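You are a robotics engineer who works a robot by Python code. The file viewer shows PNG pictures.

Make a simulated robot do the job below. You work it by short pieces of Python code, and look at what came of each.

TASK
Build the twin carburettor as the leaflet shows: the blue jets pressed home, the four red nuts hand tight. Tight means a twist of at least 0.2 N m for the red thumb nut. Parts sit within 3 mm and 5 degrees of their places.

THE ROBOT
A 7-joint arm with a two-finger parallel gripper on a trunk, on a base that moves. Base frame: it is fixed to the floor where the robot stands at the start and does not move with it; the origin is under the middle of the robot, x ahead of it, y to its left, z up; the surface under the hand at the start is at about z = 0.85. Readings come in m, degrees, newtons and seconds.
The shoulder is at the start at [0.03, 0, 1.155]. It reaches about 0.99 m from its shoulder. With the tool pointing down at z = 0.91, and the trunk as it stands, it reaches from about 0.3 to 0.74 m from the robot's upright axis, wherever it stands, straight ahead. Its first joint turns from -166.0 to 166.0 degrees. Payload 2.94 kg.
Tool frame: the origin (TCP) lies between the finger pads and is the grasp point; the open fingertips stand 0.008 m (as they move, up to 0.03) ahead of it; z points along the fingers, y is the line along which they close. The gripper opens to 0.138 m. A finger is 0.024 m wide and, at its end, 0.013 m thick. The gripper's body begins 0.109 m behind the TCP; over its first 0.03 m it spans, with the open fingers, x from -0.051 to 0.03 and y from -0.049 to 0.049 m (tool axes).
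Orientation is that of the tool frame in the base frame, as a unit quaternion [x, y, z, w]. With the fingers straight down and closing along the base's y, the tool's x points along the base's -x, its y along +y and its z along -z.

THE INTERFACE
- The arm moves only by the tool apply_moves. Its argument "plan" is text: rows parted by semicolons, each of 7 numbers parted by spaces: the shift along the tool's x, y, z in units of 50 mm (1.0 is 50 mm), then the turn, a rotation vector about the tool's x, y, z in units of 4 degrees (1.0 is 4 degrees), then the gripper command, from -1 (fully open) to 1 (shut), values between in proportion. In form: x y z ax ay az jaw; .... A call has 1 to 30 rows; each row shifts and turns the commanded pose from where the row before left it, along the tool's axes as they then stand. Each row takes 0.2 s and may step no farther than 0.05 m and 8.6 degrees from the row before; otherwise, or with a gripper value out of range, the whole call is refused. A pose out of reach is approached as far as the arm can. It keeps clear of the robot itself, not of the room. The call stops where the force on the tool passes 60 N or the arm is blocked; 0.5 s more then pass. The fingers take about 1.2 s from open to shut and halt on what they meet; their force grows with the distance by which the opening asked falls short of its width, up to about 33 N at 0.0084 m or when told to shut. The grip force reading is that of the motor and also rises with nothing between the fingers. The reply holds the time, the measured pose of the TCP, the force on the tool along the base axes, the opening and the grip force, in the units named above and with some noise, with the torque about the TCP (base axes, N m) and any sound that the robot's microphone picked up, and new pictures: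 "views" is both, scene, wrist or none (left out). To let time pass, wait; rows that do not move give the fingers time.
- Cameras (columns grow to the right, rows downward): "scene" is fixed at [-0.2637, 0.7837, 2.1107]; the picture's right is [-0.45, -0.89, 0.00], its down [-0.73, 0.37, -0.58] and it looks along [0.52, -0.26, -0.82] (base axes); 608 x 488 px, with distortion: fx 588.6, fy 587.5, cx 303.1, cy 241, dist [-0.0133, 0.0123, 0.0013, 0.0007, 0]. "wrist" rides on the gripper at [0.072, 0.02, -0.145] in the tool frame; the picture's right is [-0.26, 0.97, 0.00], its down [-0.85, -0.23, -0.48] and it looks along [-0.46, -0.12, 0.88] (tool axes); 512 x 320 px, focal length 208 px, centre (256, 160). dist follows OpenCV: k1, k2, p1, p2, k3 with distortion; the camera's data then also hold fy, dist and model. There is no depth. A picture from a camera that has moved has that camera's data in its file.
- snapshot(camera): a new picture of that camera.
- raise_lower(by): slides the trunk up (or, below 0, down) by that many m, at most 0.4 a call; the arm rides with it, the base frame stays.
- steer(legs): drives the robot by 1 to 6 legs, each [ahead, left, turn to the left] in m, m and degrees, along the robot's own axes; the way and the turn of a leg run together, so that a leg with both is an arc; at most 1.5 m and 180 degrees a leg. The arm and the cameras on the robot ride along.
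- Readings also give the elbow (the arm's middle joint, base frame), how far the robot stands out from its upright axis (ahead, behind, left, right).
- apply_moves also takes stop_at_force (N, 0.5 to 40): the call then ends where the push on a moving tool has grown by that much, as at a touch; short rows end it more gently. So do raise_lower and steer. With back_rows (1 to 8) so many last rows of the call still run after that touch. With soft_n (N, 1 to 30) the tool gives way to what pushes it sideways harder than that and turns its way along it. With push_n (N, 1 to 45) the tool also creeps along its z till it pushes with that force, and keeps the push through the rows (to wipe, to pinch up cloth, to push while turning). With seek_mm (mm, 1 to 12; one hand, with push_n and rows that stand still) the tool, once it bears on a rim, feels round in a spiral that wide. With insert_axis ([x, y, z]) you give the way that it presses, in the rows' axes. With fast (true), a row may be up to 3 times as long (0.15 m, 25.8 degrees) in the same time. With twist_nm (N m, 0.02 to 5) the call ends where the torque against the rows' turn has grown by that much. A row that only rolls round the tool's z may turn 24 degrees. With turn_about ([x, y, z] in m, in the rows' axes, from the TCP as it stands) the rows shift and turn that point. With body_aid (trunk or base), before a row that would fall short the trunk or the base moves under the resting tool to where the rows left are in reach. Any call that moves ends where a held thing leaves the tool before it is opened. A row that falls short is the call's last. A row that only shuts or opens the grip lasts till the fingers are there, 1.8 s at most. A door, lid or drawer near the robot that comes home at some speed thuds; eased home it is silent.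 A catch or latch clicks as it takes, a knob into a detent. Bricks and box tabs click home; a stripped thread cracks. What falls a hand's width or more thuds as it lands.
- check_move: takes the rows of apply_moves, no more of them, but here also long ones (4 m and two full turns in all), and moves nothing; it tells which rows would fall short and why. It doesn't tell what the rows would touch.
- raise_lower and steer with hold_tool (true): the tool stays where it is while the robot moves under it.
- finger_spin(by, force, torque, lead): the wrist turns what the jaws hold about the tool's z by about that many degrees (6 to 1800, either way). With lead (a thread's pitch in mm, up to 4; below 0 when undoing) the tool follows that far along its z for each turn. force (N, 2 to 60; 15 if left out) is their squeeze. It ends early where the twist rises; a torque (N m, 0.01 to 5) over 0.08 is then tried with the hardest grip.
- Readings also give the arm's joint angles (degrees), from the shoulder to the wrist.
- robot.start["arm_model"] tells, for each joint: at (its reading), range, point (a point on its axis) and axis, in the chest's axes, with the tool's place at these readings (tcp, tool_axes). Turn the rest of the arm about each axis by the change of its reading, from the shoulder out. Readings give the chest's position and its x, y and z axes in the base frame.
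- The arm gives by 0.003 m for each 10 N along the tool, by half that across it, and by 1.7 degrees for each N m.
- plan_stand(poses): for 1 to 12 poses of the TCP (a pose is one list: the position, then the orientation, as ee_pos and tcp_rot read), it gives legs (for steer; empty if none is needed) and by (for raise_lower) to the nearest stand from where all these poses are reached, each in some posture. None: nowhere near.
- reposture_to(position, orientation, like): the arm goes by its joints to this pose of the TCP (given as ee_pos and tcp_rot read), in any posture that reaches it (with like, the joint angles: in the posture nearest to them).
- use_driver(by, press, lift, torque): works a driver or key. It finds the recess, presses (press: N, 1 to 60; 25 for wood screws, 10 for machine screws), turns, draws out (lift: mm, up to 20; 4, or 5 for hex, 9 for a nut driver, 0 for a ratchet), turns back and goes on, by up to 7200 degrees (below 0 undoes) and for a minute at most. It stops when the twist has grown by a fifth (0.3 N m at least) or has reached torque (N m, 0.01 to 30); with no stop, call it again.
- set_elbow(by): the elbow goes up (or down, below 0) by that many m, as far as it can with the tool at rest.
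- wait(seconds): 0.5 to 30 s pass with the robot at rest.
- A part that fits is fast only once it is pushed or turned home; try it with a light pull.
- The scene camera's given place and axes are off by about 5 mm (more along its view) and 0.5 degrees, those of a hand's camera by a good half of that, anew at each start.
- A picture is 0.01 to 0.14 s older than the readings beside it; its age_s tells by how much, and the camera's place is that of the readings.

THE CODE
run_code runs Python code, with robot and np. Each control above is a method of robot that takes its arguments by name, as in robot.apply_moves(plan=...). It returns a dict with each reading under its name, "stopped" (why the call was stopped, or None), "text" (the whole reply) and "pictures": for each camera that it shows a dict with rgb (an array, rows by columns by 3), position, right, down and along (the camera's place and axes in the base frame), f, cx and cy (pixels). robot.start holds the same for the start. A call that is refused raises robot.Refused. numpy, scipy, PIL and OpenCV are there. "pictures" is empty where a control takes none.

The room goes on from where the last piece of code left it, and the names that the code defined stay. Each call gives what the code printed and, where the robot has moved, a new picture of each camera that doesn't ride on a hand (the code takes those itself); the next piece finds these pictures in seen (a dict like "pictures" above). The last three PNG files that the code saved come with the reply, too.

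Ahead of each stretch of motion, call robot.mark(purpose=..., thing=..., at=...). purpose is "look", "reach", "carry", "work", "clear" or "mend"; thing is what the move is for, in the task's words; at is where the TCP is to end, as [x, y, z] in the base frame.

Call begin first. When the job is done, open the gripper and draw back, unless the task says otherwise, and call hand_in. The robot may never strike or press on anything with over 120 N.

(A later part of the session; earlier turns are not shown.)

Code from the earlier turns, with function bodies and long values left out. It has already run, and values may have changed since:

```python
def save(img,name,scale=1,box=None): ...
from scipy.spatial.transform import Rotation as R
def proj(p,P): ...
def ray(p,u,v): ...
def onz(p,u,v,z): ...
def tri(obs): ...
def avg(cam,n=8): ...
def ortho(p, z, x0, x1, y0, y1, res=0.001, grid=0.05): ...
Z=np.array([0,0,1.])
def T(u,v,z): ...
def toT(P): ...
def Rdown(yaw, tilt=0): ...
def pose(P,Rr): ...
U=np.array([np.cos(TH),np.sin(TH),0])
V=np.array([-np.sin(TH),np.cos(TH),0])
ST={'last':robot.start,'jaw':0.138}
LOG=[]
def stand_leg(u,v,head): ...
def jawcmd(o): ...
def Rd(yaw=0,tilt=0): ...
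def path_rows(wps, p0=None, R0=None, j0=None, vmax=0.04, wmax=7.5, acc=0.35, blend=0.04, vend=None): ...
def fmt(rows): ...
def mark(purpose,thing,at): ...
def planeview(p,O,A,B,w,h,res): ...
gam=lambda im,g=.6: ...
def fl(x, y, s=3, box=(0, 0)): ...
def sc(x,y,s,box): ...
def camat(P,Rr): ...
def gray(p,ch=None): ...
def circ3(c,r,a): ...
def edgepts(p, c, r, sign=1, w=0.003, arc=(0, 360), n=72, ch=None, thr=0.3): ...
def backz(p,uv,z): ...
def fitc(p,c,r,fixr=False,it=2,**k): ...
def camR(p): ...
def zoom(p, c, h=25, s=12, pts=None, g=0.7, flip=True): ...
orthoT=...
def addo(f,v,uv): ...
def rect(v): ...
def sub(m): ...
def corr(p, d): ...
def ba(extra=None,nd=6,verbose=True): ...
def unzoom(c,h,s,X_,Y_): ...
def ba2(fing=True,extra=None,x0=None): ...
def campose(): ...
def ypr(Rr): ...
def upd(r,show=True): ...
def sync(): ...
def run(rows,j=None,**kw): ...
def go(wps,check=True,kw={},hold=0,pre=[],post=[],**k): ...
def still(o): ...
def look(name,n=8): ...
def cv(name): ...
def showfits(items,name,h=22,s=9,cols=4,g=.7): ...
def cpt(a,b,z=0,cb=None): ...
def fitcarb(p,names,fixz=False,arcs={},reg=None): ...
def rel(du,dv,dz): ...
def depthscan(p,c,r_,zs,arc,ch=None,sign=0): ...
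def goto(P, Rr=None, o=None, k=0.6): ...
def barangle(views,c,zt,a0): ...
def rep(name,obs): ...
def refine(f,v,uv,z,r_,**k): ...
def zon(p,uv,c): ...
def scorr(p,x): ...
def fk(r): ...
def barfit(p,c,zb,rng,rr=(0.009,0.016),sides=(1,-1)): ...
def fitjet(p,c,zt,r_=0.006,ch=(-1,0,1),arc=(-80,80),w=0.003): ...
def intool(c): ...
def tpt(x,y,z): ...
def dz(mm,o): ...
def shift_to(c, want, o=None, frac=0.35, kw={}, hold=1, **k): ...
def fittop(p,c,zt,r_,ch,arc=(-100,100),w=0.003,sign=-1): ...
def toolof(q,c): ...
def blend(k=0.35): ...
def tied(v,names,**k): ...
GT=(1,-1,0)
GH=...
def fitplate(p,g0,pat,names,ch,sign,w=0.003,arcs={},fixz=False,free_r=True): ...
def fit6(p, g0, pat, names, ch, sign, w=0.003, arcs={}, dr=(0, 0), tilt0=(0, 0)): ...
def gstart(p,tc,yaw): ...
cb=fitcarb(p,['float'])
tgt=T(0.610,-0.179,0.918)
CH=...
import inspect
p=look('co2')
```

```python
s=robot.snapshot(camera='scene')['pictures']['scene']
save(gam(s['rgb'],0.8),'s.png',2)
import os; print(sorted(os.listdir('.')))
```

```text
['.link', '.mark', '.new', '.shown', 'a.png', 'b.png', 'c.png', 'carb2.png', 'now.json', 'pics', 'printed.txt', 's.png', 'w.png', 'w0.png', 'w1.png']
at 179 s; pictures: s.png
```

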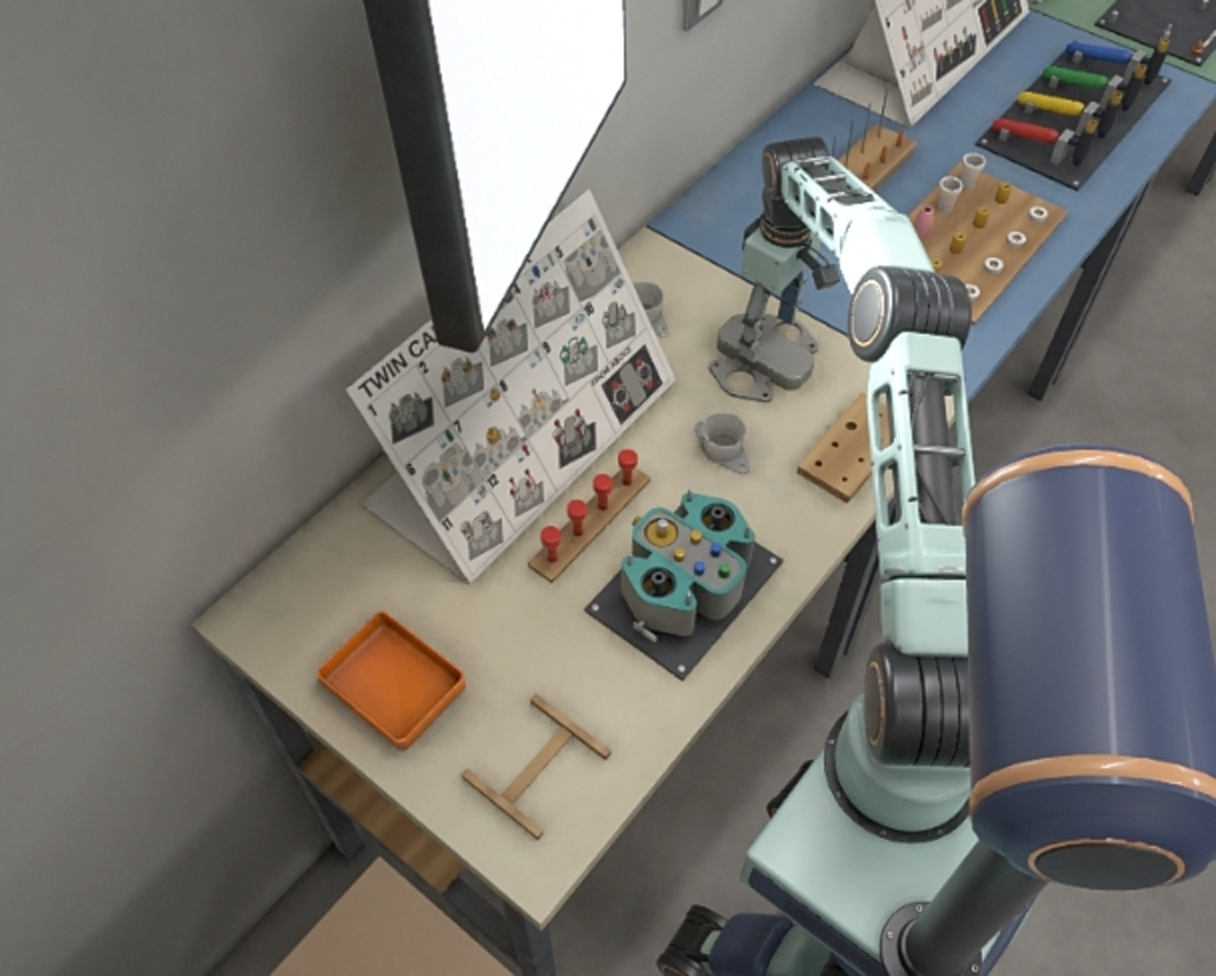

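```python
p=cv('co2')
g0=np.array([0.6107,-0.1781,0.8525,np.radians(-0.4)])
CH={'bL': (0, 0.058, 0.0205), 'bR': (0, -0.058, 0.0205), 'FL': (0.042, 0.058, 0.004), 'FR': (0.042, -0.058, 0.004), 'NL': (-0.042, 0.058, 0.004), 'NR': (-0.042, -0.058, 0.004)}
g=fitplate(p,g0,CH,['NL','NR','FR'],None,1,w=0.002)
A_=np.linspace(0,2*np.pi,40)
ims=[]
for k in ['NL','NR','FR','bL','bR']:
    c=cpt(*CH[k][:2],cb=g); ims.append(zoom(p,proj(p,c),h=(10 if k[0]!='b' else 30),s=(15 if k[0]!='b' else 5),pts=proj(p,circ3(c,CH[k][2],A_))))
save(np.hstack(ims),'a.png',1)
save(orthoT(p,0.877,0.52,0.70,-0.27,-0.09,res=0.0002,grid=0.01),'b.png',1)
```

```text
plate [ 611.01 -178.52  852.57] yaw -0.5 dr [-0.1  0. ] res 0.119
at 179 s; pictures: a.png, b.png
```

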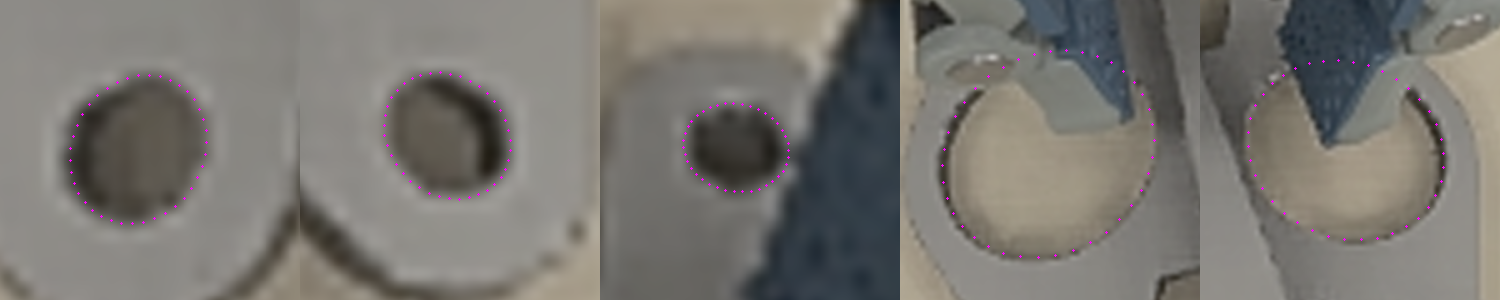

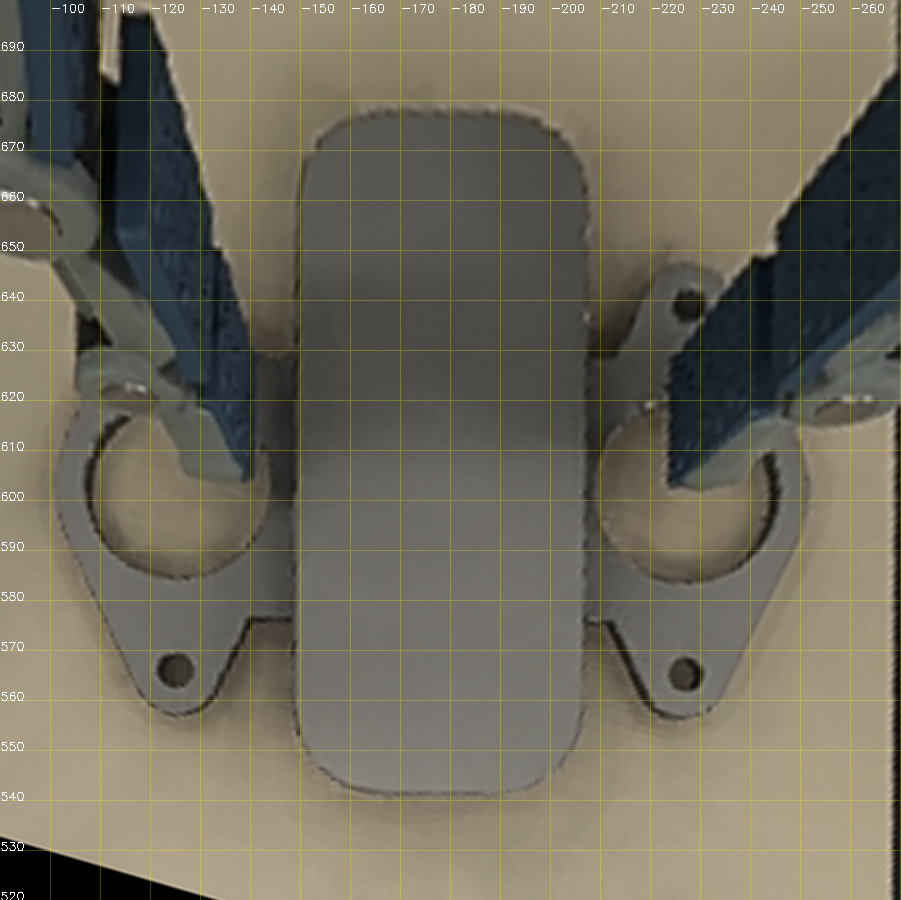

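```python
GC=g.copy(); C=cpt(0,0,cb=GC)
print(intool(C))
d=ST['R'].apply((intool(C)-np.array([0,-0.4,32.5]))/1000)
mark('reach','cover',ST['p']+d)
r=go([(ST['pc']+np.r_[d[:2],d[2]*0.3],Rd(-0.5),0.072),(ST['pc']+d,None,0.070)],blend=0.003,hold=0,post=[still(0.048)])
p=look('cob'); save(p['rgb'][::-1,::-1],'w.png',3)
g=fitplate(p,GC,CH,['NL','NR'],None,1,w=0.002); print(toolof(p,cpt(0,0,cb=g)))
```

```text
[-1.17908734  2.18031485 64.65073752]
t 180.9 uvz [ 610.8 -177.2  885.7] ypr [-0.42 -0.16  0.04] F [-0.3, 0.6, 1.5] Tq [0.16, 0.07, 0.03] open 0.0601 ff 32.5 stop None
   rows 4 meas-cmd mm [-0.4 -0.2  0.1] deg [ 0.03 -0.16  0.08] J [52.5, 66.2, 17.1, 49.9, -16.9, 65.8, -38.2]
plate [ 610.92 -177.66  852.34] yaw -0.6 dr [-0.05  0.  ] res 0.068
[-0.05193645 -0.44984542 33.34455676]
at 181 s; pictures: scene, w.png
```

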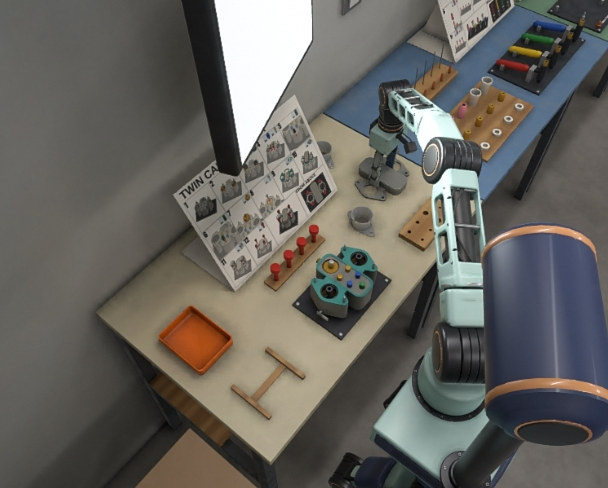

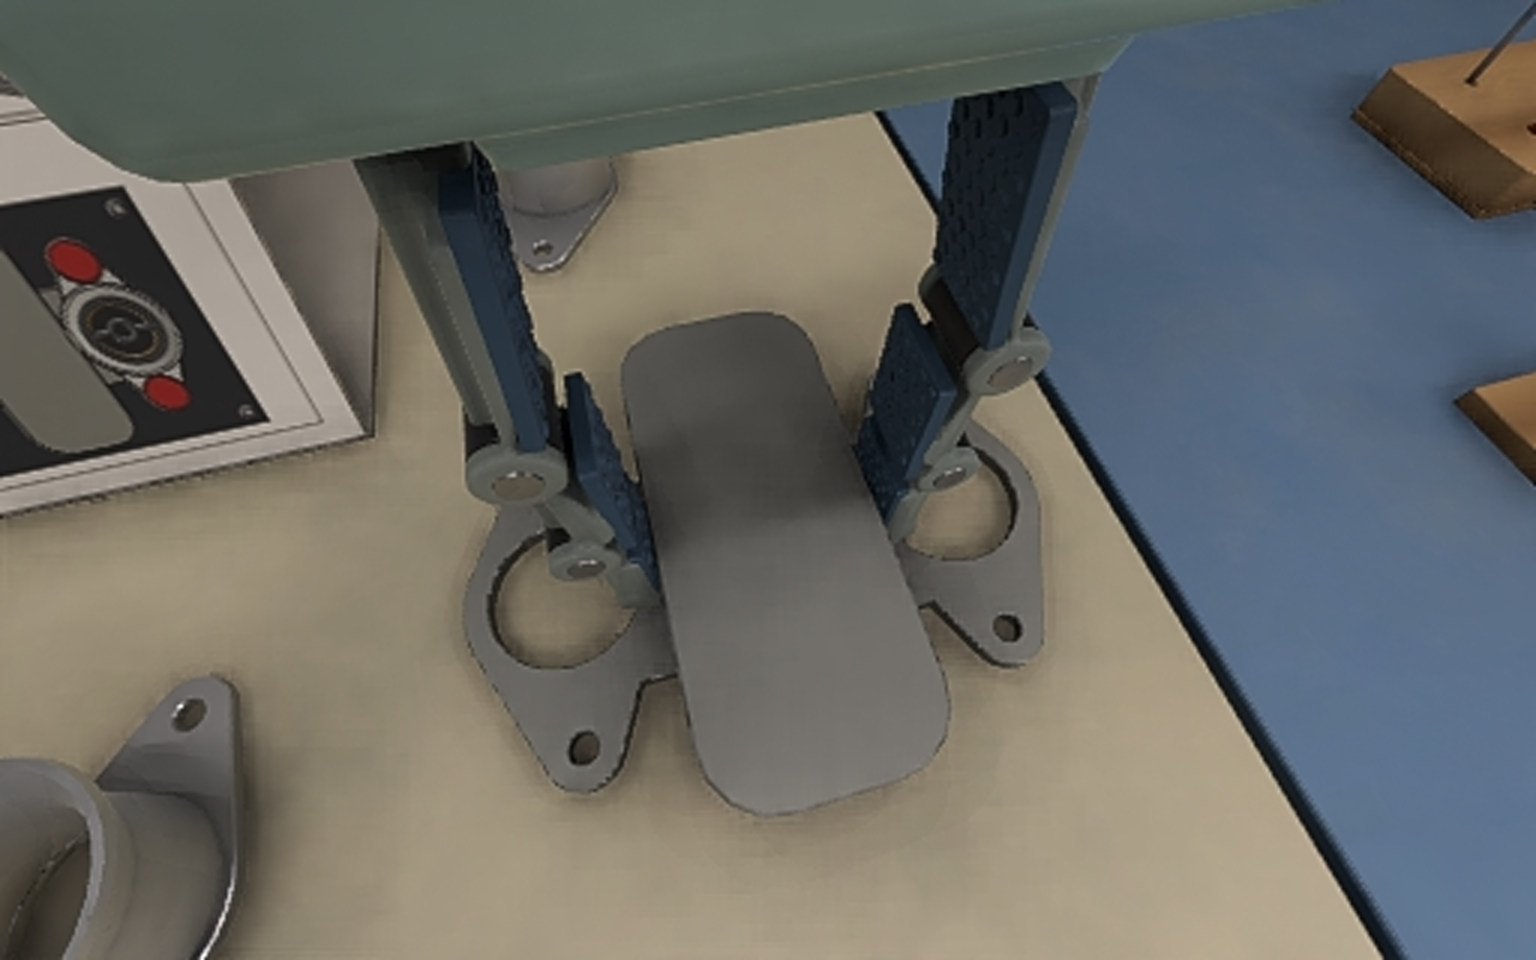

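```python
H=cpt(0,0,0.021+0.005+0.0382)
print(toT(H))
mark('carry','cover',cpt(0,0,0.0015+0.0382))
r=go([(T(0.609,-0.175,0.945),None,None),(T(0.535,0.0,1.010),None,None),(H+[0,0,0.016],Rd(-0.3),None),(H,)],blend=0.025,hold=3)
p=look('coc'); save(p['rgb'][::-1,::-1],'w.png',3)
g=fitplate(p,gstart(p,[0,-0.45,33.3],-0.15),CH,['NL','NR'],None,0,w=0.002); print(toolof(p,cpt(0,0,cb=g)))
```

```text
[0.4763 0.191  0.9955]
t 184.4 uvz [477.6 192.8 995.6] ypr [-0.5  -0.21 -0.01] F [0.26, 0.15, -2.79] Tq [0.0, -0.04, -0.02] open 0.0601 ff 32.3 stop None
   rows 17 meas-cmd mm [1.3 1.8 0.1] deg [-0.01 -0.21 -0.2 ] J [43.6, 10.5, 27.4, 128.3, -7.1, 42.4, -11.2]
plate [477.74 192.53 962.73] yaw -0.68 dr [-0.04  0.  ] res 0.107
[ 2.29643343e-02 -3.03111239e-01  3.28431027e+01]
at 184 s; pictures: scene, w.png
```

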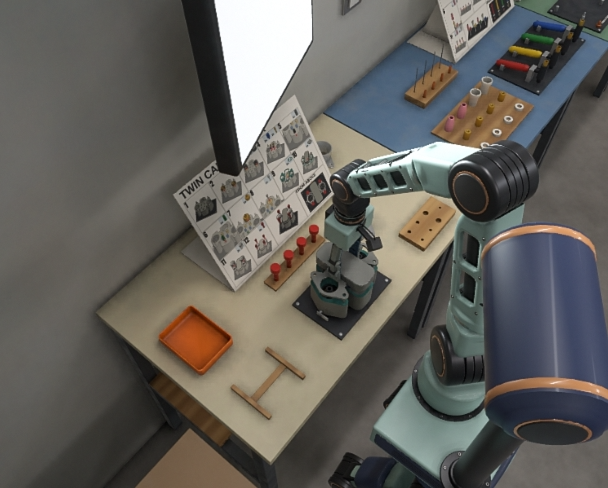

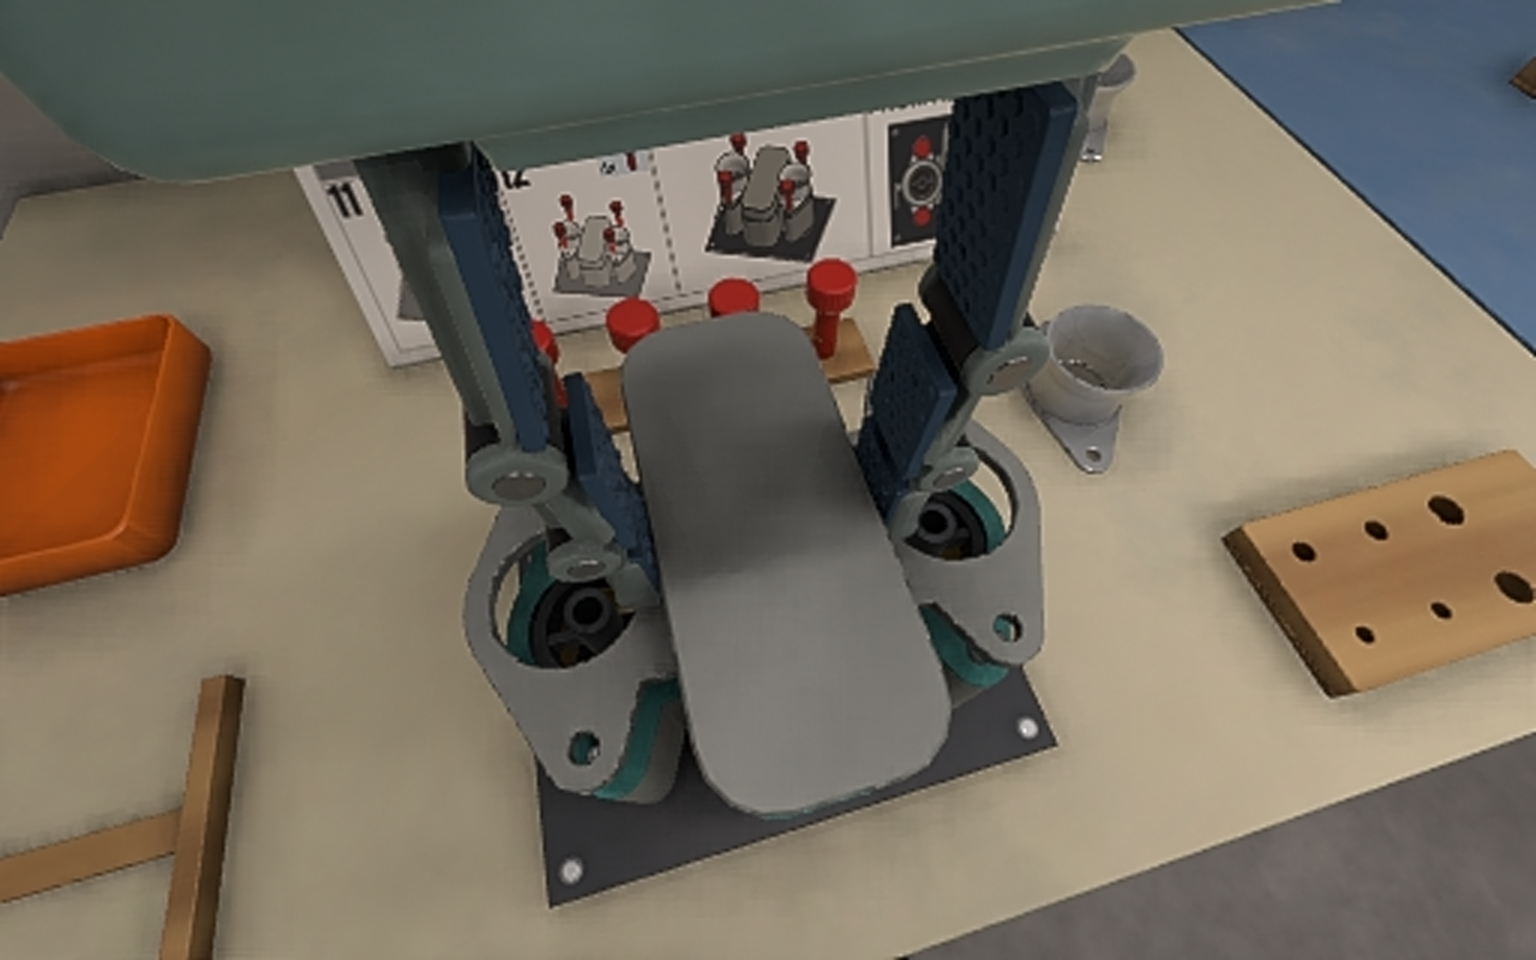

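```python
def blob(p,c,h=5):
    x0,y0=int(round(c[0])),int(round(c[1])); G=gray(p)[y0-h:y0+h+1,x0-h:x0+h+1]
    lo=np.percentile(G,25); hi=np.percentile(G,92); W=np.clip((G-lo)/(hi-lo)*2-0.5,0,1); yy,xx=np.mgrid[-h:h+1,-h:h+1]
    return np.array([x0+(W*xx).sum()/W.sum(),y0+(W*yy).sum()/W.sum()])
SC={'NL':(412.2,286.3),'NR':(410.8,96.3)}
for nm in ['gag','gaf','gae','gad','nde','fle','coc']:
    q=cv(nm); out=[]
    for k,(a,b) in SC.items():
        c=proj(q,T(a/1000,b/1000,0.854))
        if not(8<c[0]<504 and 8<c[1]<312): out.append(None); continue
        c=blob(q,blob(q,c,6),6); out.append((toT(onz(q,*c,0.854)) if False else toT(backz(q,c[None],0.854)[0]))[:2].round(4)*1000)
    print(nm,(toT(q['tcp'])*1000).round(1),out)
ims=[]
for k in ['NL','NR']:
    st=cpt(*CH[k][:2],0.021); ims.append(zoom(p,proj(p,st),h=20,s=10,pts=np.vstack([proj(p,circ3(st,0.002,A_)),proj(p,circ3(st-[0,0,0.0195],0.003,A_))])))
for k in ['bL','bR']:
    st=cpt(*CH[k][:2],0.012); c,r_,e,res=fitc(p,st,0.0045,w=0.002,sign=1); print(k,(toT(c-st)*1000).round(2),r_,res)
    ims.append(zoom(p,proj(p,st),h=20,s=10,pts=e))
save(np.hstack(ims),'a.png',1)
for nm in ['gag','gaf','gae','gad']:
    q=cv(nm)
    for k in ['bL','bR']:
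        st=cpt(*CH[k][:2],0.012); c,r_,e,res=fitc(q,st,0.0045,w=0.002,sign=1); print(nm,k,(toT(c-st)*1000).round(2),round(r_,4),round(res,2))
```

```text
gag [528.1 191.7 962.1] [None, array([410.8,  97.8])]
gaf [528.8 191.1 963.7] [None, array([408.1,  96.9])]
gae [528.6 191.8 977.8] [None, array([410.6,  97.1])]
gad [521.  481.2 915.4] [array([411.5, 286. ]), None]
nde [516.  190.2 975.4] [None, array([410.8,  95.8])]
fle [516.9 191.2 967.1] [None, array([410.2,  94.3])]
coc [477.6 192.8 995.6] [array([412.6, 286.7]), array([412.2,  92.8])]
bL [ 1.85 -0.12  0.  ] 0.004519899747112082 0.07387436467420645
bR [1.32 0.99 0.  ] 0.004465708906552439 0.11643730896934842
gag bL [ 0.81 -0.11  0.  ] 0.0044 0.05
gag bR [0.31 1.3  0.  ] 0.0044 0.06
gaf bL [ 1.68 -0.21  0.  ] 0.0045 0.06
gaf bR [1.1  0.02 0.  ] 0.0045 0.05
gae bL [ 0.56 -0.36  0.  ] 0.0046 0.06
gae bR [0.14 0.9  0.  ] 0.0045 0.05
numpy/_core/fromnumeric.py:3860: RuntimeWarning: Mean of empty slice.
  return _methods._mean(a, axis=axis, dtype=dtype,
numpy/_core/_methods.py:144: RuntimeWarning: invalid value encountered in scalar divide
  ret = ret.dtype.type(ret / rcount)
Traceback (most recent call last):
  File "code97", line 23, in <module>
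    st=cpt(*CH[k][:2],0.012); c,r_,e,res=fitc(q,st,0.0045,w=0.002,sign=1); print(nm,k,(toT(c-st)*1000).round(2),round(r_,4),round(res,2))
                                         ~~~~^^^^^^^^^^^^^^^^^^^^^^^^^^^^
  File "code14", line 32, in fitc
    e=edgepts(p,c,r,**k); P=backz(p,e,c[2])
                            ~~~~~^^^^^^^^^^
  File "code14", line 27, in backz
    d=((uv[:,0]-p['cx'])/p['f'])[:,None]*p['right']+((uv[:,1]-p['cy'])/p['f'])[:,None]*p['down']+p['along']
        ~~^^^^^
IndexError: too many indices for array: array is 1-dimensional, but 2 were indexed
at 184 s; pictures: a.png
```

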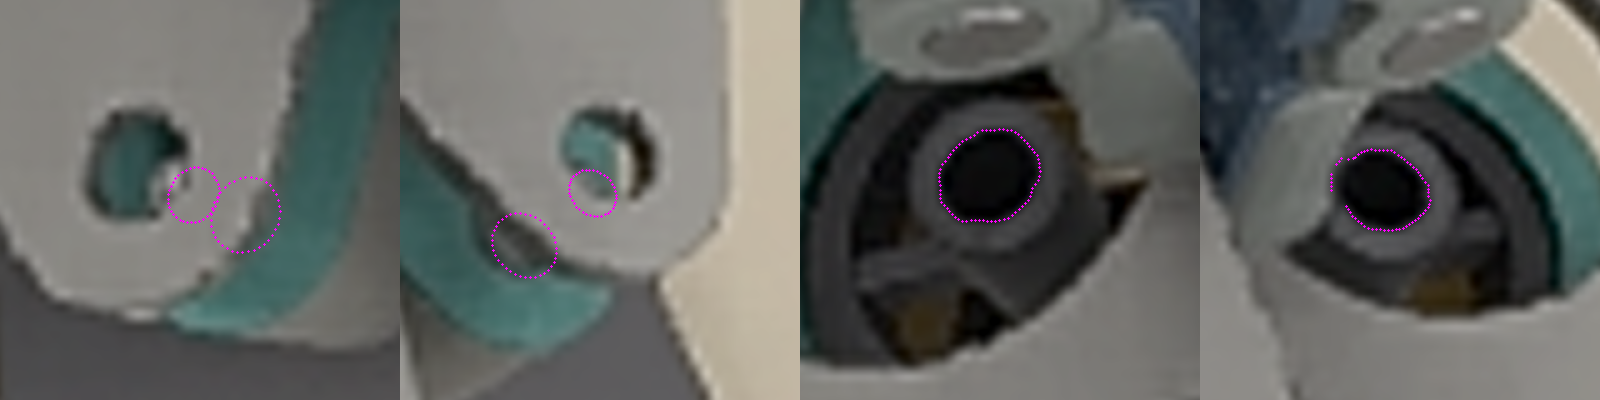

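```python
ims=[]
for nm in ['gag','gae']:
    q=cv(nm); row=[]
    for k in ['NL','NR','FL','FR']:
        st=cpt(*CH[k][:2],0.021)
        row.append(zoom(q,proj(q,st),h=16,s=12,pts=np.vstack([proj(q,circ3(st,0.0018,A_[::3])),proj(q,circ3(st-[0,0,0.0195],0.003,A_[::3]))]),g=1))
    ims.append(np.hstack(row))
save(np.vstack(ims),'a.png',1)
q=cv('gag'); save(q['rgb'][::-1,::-1],'w.png',3)
for nm in ['gag','gaf','gae','nde','coc']:
    q=cv(nm)
    for k,(a,b) in SC.items():
        c0=T(a/1000,b/1000,0.854); c=proj(q,c0)
        if not(8<c[0]<504 and 8<c[1]<312): continue
        c,r_,e,res=fitc(q,c0,0.0035,w=0.003,sign=-1,it=3); print(nm,k,(toT(c-c0)*1000).round(2),round(r_,4),round(res,2))
```

```text
gag NR [0.65 0.59 0.  ] 0.0052 0.36
gaf NR [-1.47  0.75  0.  ] 0.0053 0.35
gae NR [ 0.15 -1.53  0.  ] 0.0056 0.39
nde NR [-1.74 -1.32  0.  ] 0.0034 0.13
coc NL [0.37 0.23 0.  ] 0.0034 0.22
coc NR [0.38 0.4  0.  ] 0.0035 0.08
at 184 s; pictures: a.png, w.png
```

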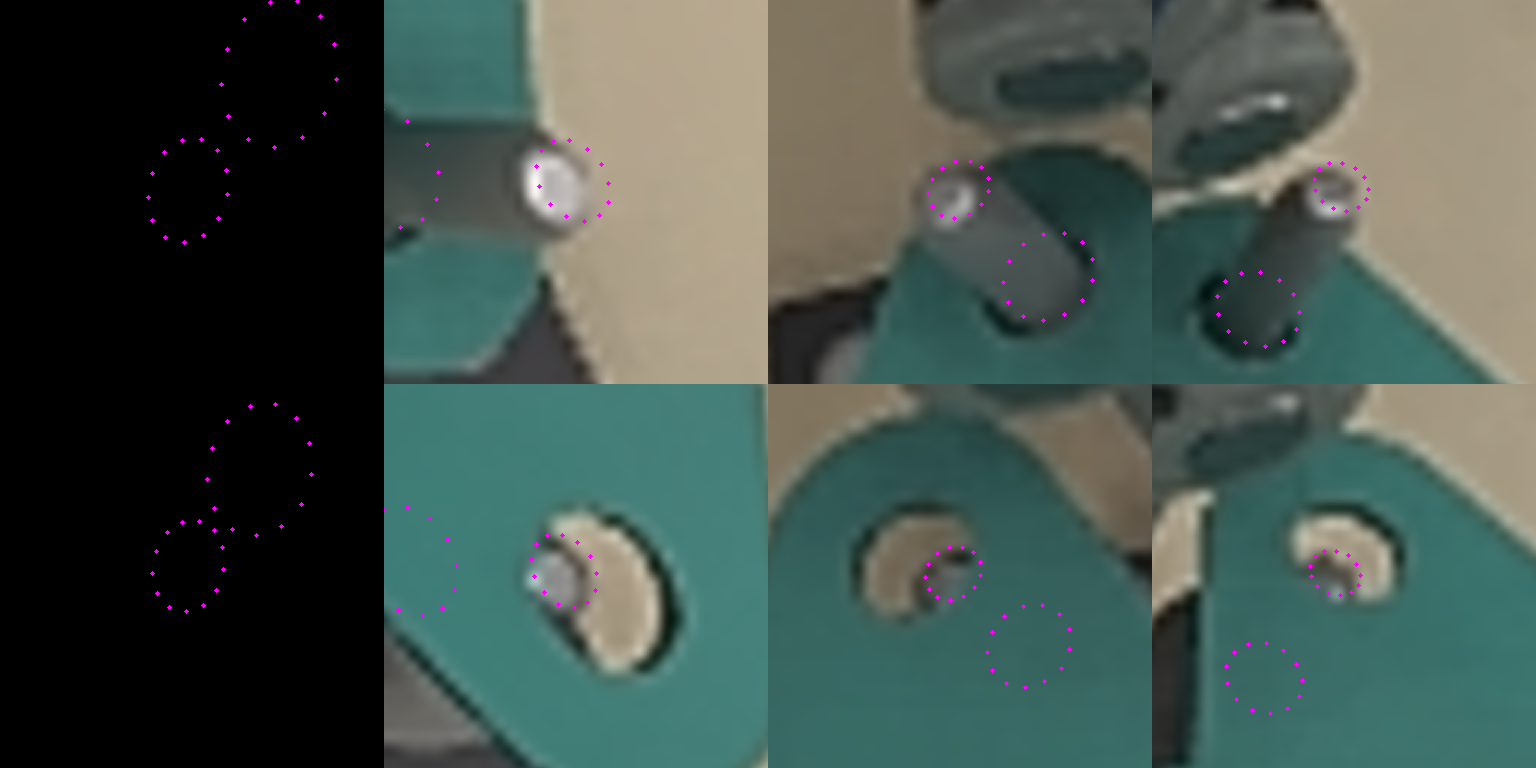

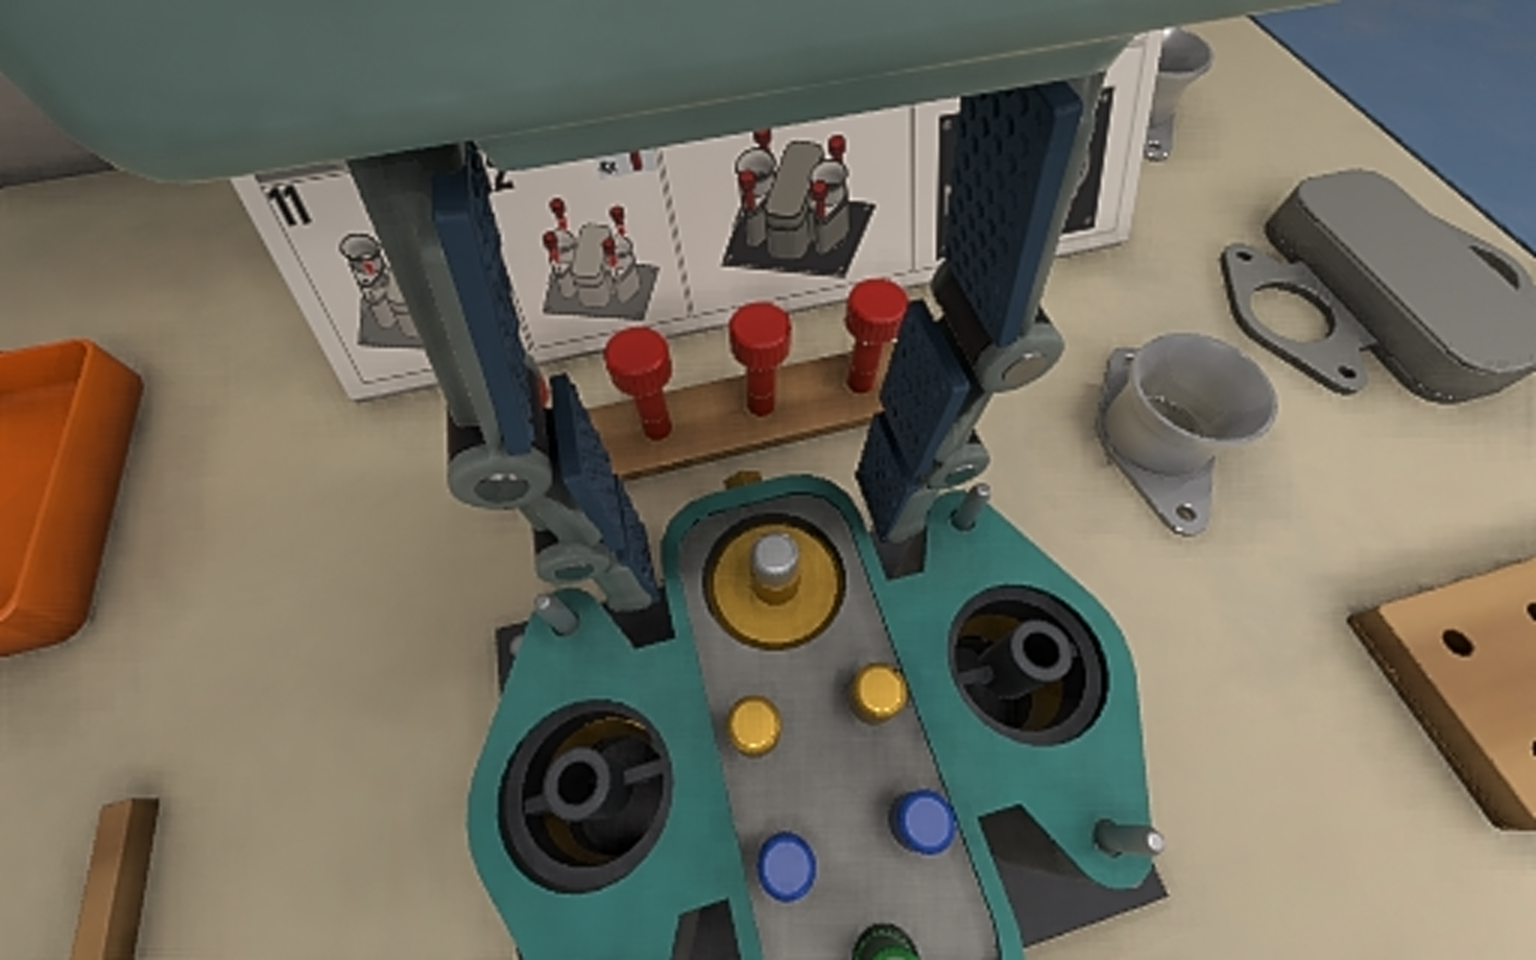

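```python
Rn=R.from_euler('z',0.3,degrees=True)*ST['Rc']
r=go([(rel(-0.9,-1.1,-1.5),Rn,None),(rel(-0.9,-1.1,-26),None,None)],blend=0.0005,vmax=0.025,hold=2,kw=dict(stop_at_force=7))
p=look('cod'); save(p['rgb'][::-1,::-1],'w.png',3)
g=fitplate(p,gstart(p,[0,-0.45,33.1],-0.15),CH,['NL','NR'],None,0,w=0.002); print(toolof(p,cpt(0,0,cb=g)))
```

```text
t 186.1 uvz [476.2 192.  972.1] ypr [-0.23 -0.23  0.06] F [0.14, 3.59, 2.03] Tq [-0.14, 0.14, -0.26] open 0.0601 ff 32.7 stop None
   rows 5 meas-cmd mm [0.8 2.1 2.6] deg [ 0.06 -0.23 -0.23] J [45.1, 14.2, 29.1, 129.6, -10.9, 38.3, -8.2]
plate [476.44 191.84 939.44] yaw -0.21 dr [0.15 0.  ] res 0.097
[-0.1151576  -0.2120123  32.63576449]
at 186 s; pictures: scene, w.png
```

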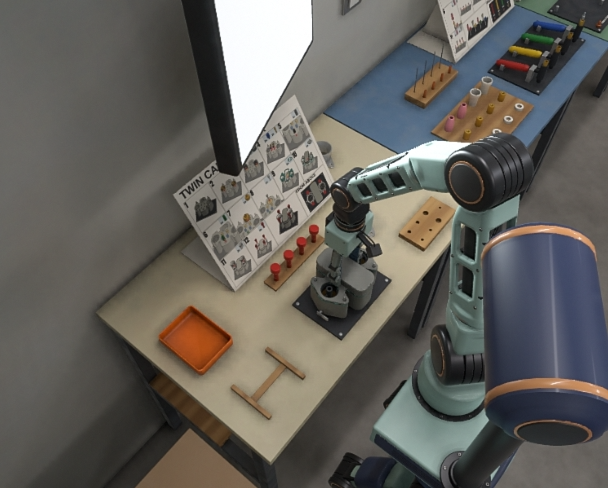

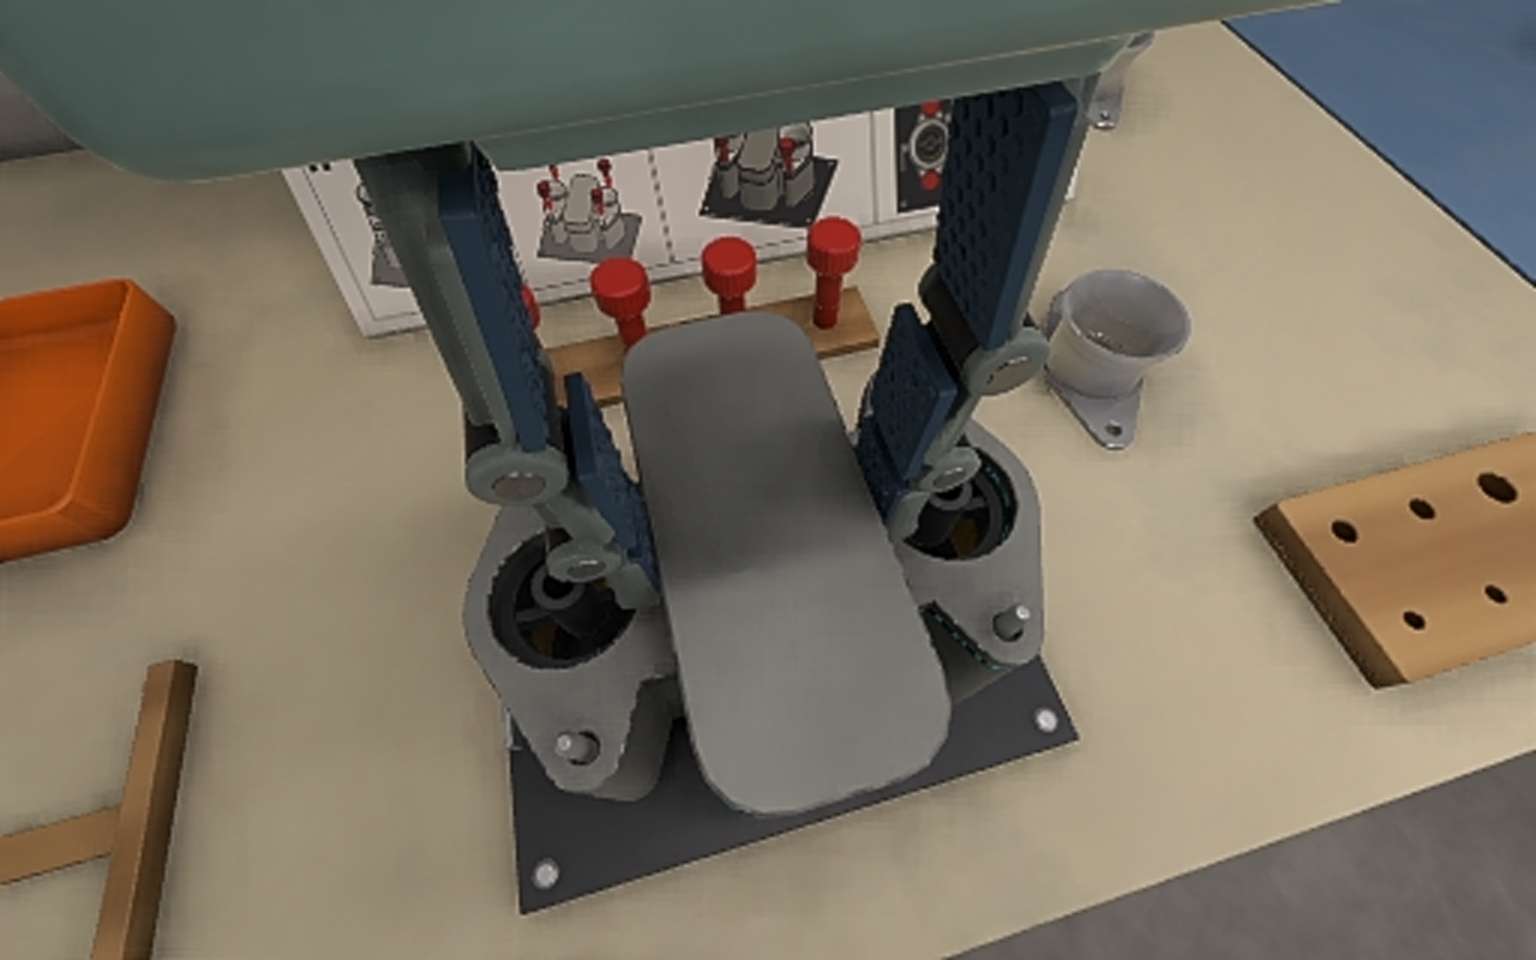

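```python
last=None
for r_ in LOG:
    b=r_['robot x, y, heading']
    if last is None or np.hypot(b[0]-last[0],b[1]-last[1])>0.02: print(r_['time_s'],(toT(np.r_[b[:2],0])*1000).round(0),b[2]); last=b
ims=[]
for nm in ['gag','cod','coc','co2']:
    q=cv(nm); c=T(0.565,-0.011,0.885)
    try:
        c,r_,e,res=fitc(q,c,0.028,w=0.003,sign=0,it=3); print(nm,(toT(c)*1000).round(1),round(r_*1000,1),res)
    except Exception as ex: print(nm,ex); e=None
    hh=45 if nm!='co2' else 90
    ims.append(zoom(q,proj(q,T(0.56,-0.011,0.868)),h=hh,s=4 if hh==45 else 2,pts=e,g=1))
save(np.hstack(ims),'a.png',1.1)
```

```text
0.0 [1. 1. 0.] 0.3
1.5 [111. -40.   0.] 24.6
47.4 [111. 310.   0.] 24.1
gag [565.1 -13.  885. ] 28.0 0.3042913629793323
cod [565.6 -12.3 885. ] 29.3 0.4422351723553809
coc [566.2 -13.6 885. ] 28.1 0.5549847789319655
co2 [565.1  -8.3 885. ] 28.6 0.2985499181087786
at 186 s; pictures: a.png
```

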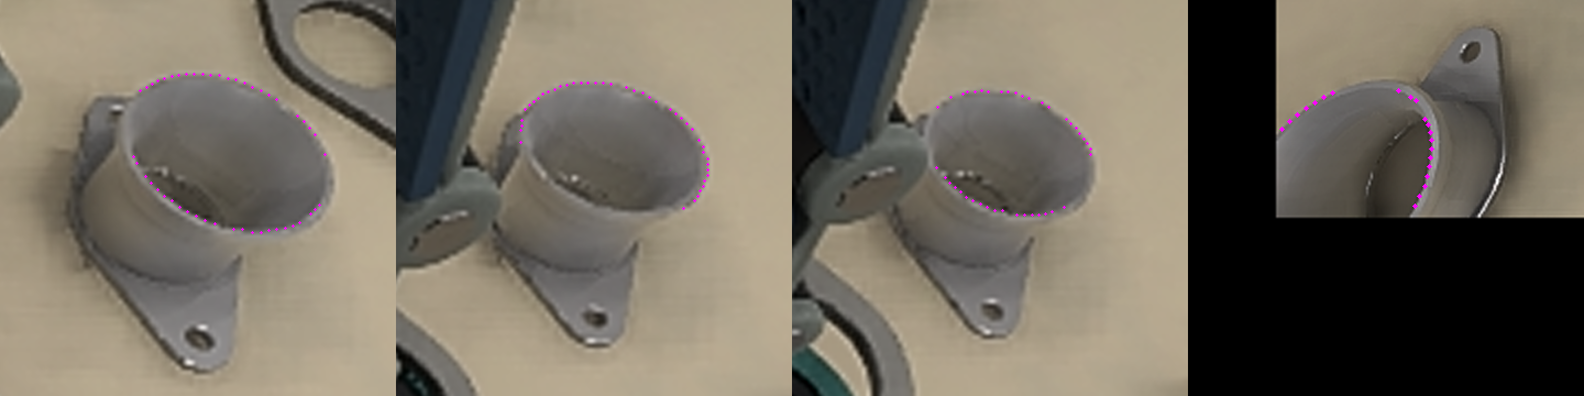

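```python
hf=backz(cv('co2'),np.array([fl(265,733)]),0.8515)[0]; hn=backz(cv('gag'),np.array([fl(1186,513)]),0.8515)[0]; hn2=backz(cv('cod'),np.array([fl(1113,429)]),0.8515)[0]
print(toT(hf)*1000,toT(hn)*1000,toT(hn2)*1000)
d=toT(hf-(hn+hn2)/2); ya=np.degrees(np.arctan2(d[1],d[0])); cA=(hf+(hn+hn2)/2)/2; print(ya,np.linalg.norm(d),toT(cA))
mark('clear','cover',ST['p']+[0,0,0.035])
sync()
H=np.r_[cA[:2],0.886+0.010+0.025]
rows,j=path_rows([(rel(0,0,33),None,0.072)],p0=ST['pc'],R0=ST['Rc'])
```

```text
[605.18110768 -23.08201965 851.5       ] [522.02757505   1.04626337 851.5       ] [523.45567348   0.95620035 851.5       ]
-16.284798826622517 0.08588522241973644 [ 0.56396137 -0.01104039  0.8515    ]
at 186 s; pictures: none, as the robot has not moved
```

```python
H=T(0.5643,-0.0113,0.922)
r=run([still(0.071)])
mark('reach','air horn',T(0.5643,-0.0113,0.900))
r=go([(rel(0,0,36),None,0.074),(T(0.545,0.035,0.995),Rd(-11),0.076),(H+[0,0,0.022],Rd(-15.5),None),(H,)],blend=0.02,hold=2)
p=look('hA'); save(p['rgb'][::-1,::-1],'w.png',3)
```

```text
t 187.0 uvz [476.2 191.9 972.1] ypr [-0.23 -0.23  0.06] F [0.12, 0.29, -0.93] Tq [-0.02, 0.0, 0.02] open 0.0709 ff 0.0 stop None
   rows 1 meas-cmd mm [ 0.1 -0.2  0. ] deg [-0.01 -0.   -0.  ] J [45.0, 14.2, 29.0, 129.5, -10.9, 38.3, -8.2]
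t 189.6 uvz [564.2 -12.8 919.8] ypr [-15.3   0.    0. ] F [0.35, 0.32, -0.58] Tq [-0.01, -0.02, 0.0] open 0.0752 ff 0.0 stop None
   rows 12 meas-cmd mm [-0.1 -1.5 -2.2] deg [0.  0.  0.2] J [49.4, 40.8, 17.9, 94.8, -15.9, 46.9, -9.6]
at 190 s; pictures: scene, w.png
```

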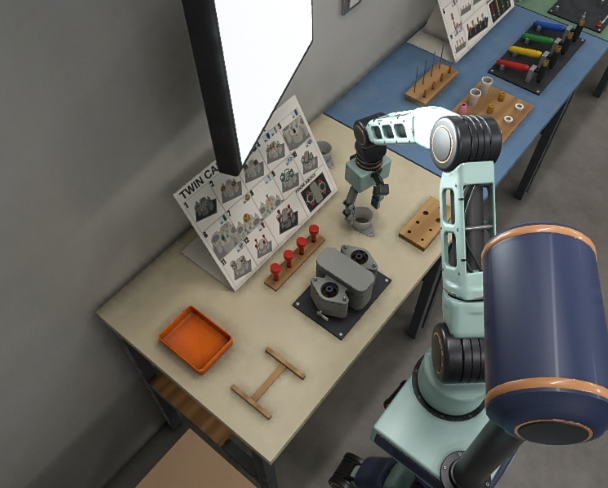

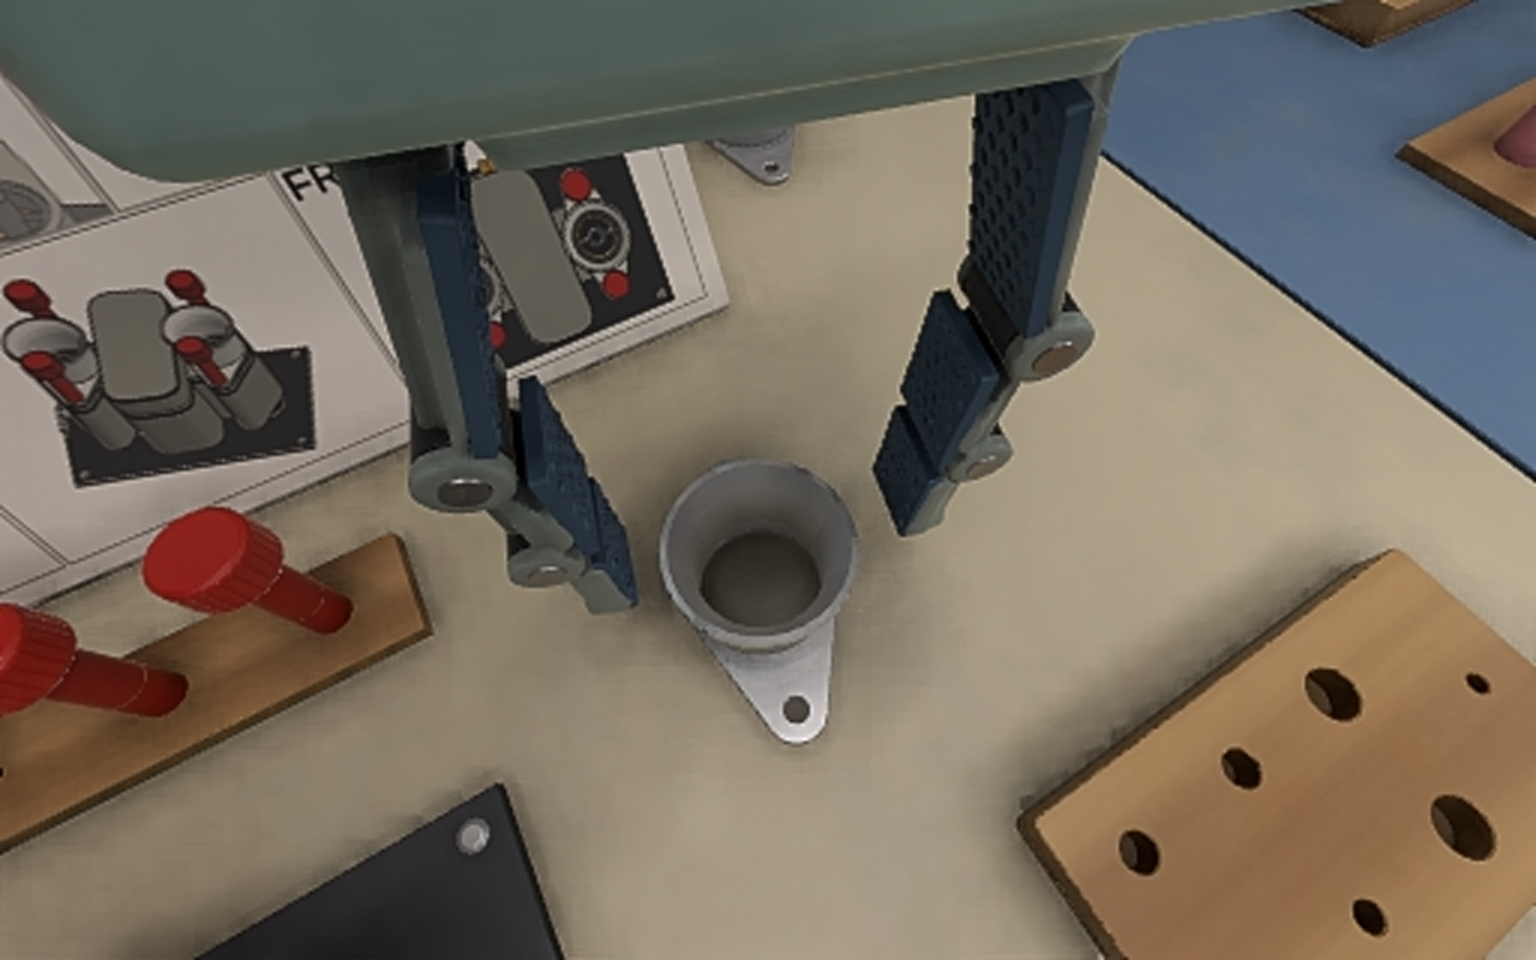

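```python
def hornfit(p,c0,yaw0,zf,hr=None,show=True,arc=(-130,130),rr=0.029):
    # c0: guess of centre (world, any z); zf: z of the flange top; returns centre at flange top, yaw, rim height over flange
    e_=U*np.cos(np.radians(yaw0))+V*np.sin(np.radians(yaw0))
    h0=np.r_[(c0-0.042*e_)[:2],zf]
    h,rh,eh,res=fitc(p,h0,0.0038,w=0.0025,sign=1,it=3,n=36)
    zr=zf+(hr or 0.035); c=np.r_[c0[:2],zr]
    for _ in range(3):
        c,r_,e,res2=fitc(p,c,rr,w=0.0018,sign=0,ch=(1,0,-1),arc=arc,it=2)
        if hr is None:
            from scipy.optimize import brentq
            uv=proj(p,c)[None]; zr=brentq(lambda z: np.linalg.norm((backz(p,uv,z)[0]-h)[:2])-0.042,zf+0.01,zf+0.06); c=backz(p,uv,zr)[0]; rr=r_
    d=toT(c-h); ya=np.degrees(np.arctan2(d[1],d[0]))
    print('hole',(toT(h)*1000).round(2),round(rh*1000,2),round(res,2),'rim',(toT(c)*1000).round(2),round(r_*1000,2),round(res2,2),'dist',round(np.hypot(*d[:2])*1000,2),'yaw',round(ya,2),'tool yaw',ypr(p['Rt'])[0].round(2))
    print('in tool: hole',toolof(p,h).round(2),'rim',toolof(p,c).round(2))
    if show: save(zoom(p,proj(p,c*0.7+h*0.3),h=65,s=7,pts=np.vstack([e,eh]),g=1),'a.png',1)
    return c,h,ya,r_
c,h,ya,r_=hornfit(p,T(0.5643,-0.0113,0.886),-15.5,0.851)
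cb_,rb,e,res=fitc(p,np.r_[c[:2],0.8475],0.0205,w=0.003,sign=1,arc=(-80,80)); print(toT(cb_)*1000,rb,res)
```

```text
hole [ 5.2336e+02 -8.3000e-01  8.5100e+02] 4.17 0.06 rim [563.99 -11.47 887.06] 29.22 0.17 dist 42.0 yaw -14.67 tool yaw -15.3
in tool: hole [42.57  0.73 68.8 ] rim [ 0.58  1.2  32.73]
[564.21182951 -12.07571421 847.5       ] 0.02120759882154979 0.22119180098336377
at 190 s; pictures: a.png
```

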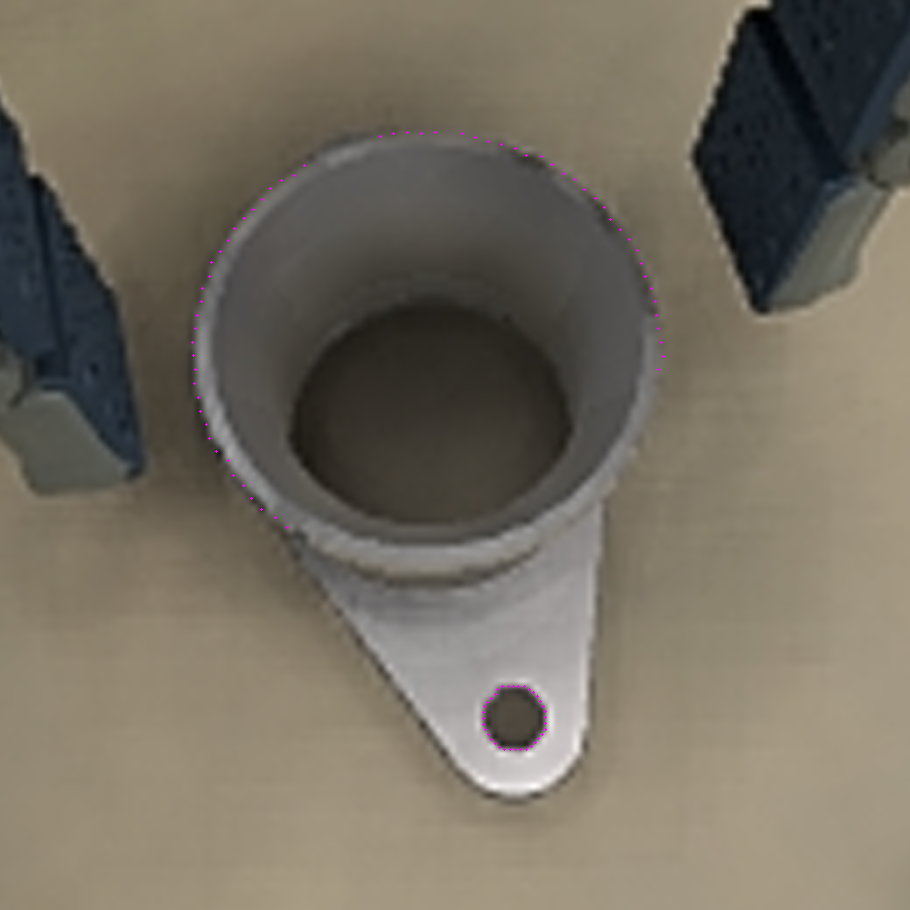

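```python
d=ST['R'].apply((intool(c)-np.array([0,-0.4,14.5]))/1000)
r=go([(ST['pc']+np.r_[d[:2],d[2]*0.3],R.from_euler('z',0.3,degrees=True)*ST['Rc'],0.071),(ST['pc']+d,None,0.068)],blend=0.003,hold=0,post=[still(0.051)])
p=look('hAb'); save(p['rgb'][::-1,::-1],'w.png',3)
c,h,ya,r_=hornfit(p,c,-15,0.851,arc=(-60,60))
```

```text
t 191.3 uvz [564.1 -11.3 901.8] ypr [-15.03   0.06   0.09] F [1.3, -0.2, -0.3] Tq [0.03, 0.02, -0.02] open 0.0578 ff 19.4 stop None
   rows 3 meas-cmd mm [-0.1 -1.7 -2. ] deg [0.1  0.04 0.17] J [49.0, 42.4, 17.3, 95.3, -16.5, 44.8, -9.5]
hole [ 5.2312e+02 -5.8000e-01  8.5100e+02] 4.08 0.06 rim [563.68 -11.49 887.25] 28.95 0.12 dist 42.0 yaw -15.06 tool yaw -15.03
in tool: hole [42.28 -0.31 50.84] rim [ 0.32 -0.28 14.54]
at 191 s; pictures: scene, w.png, a.png
```

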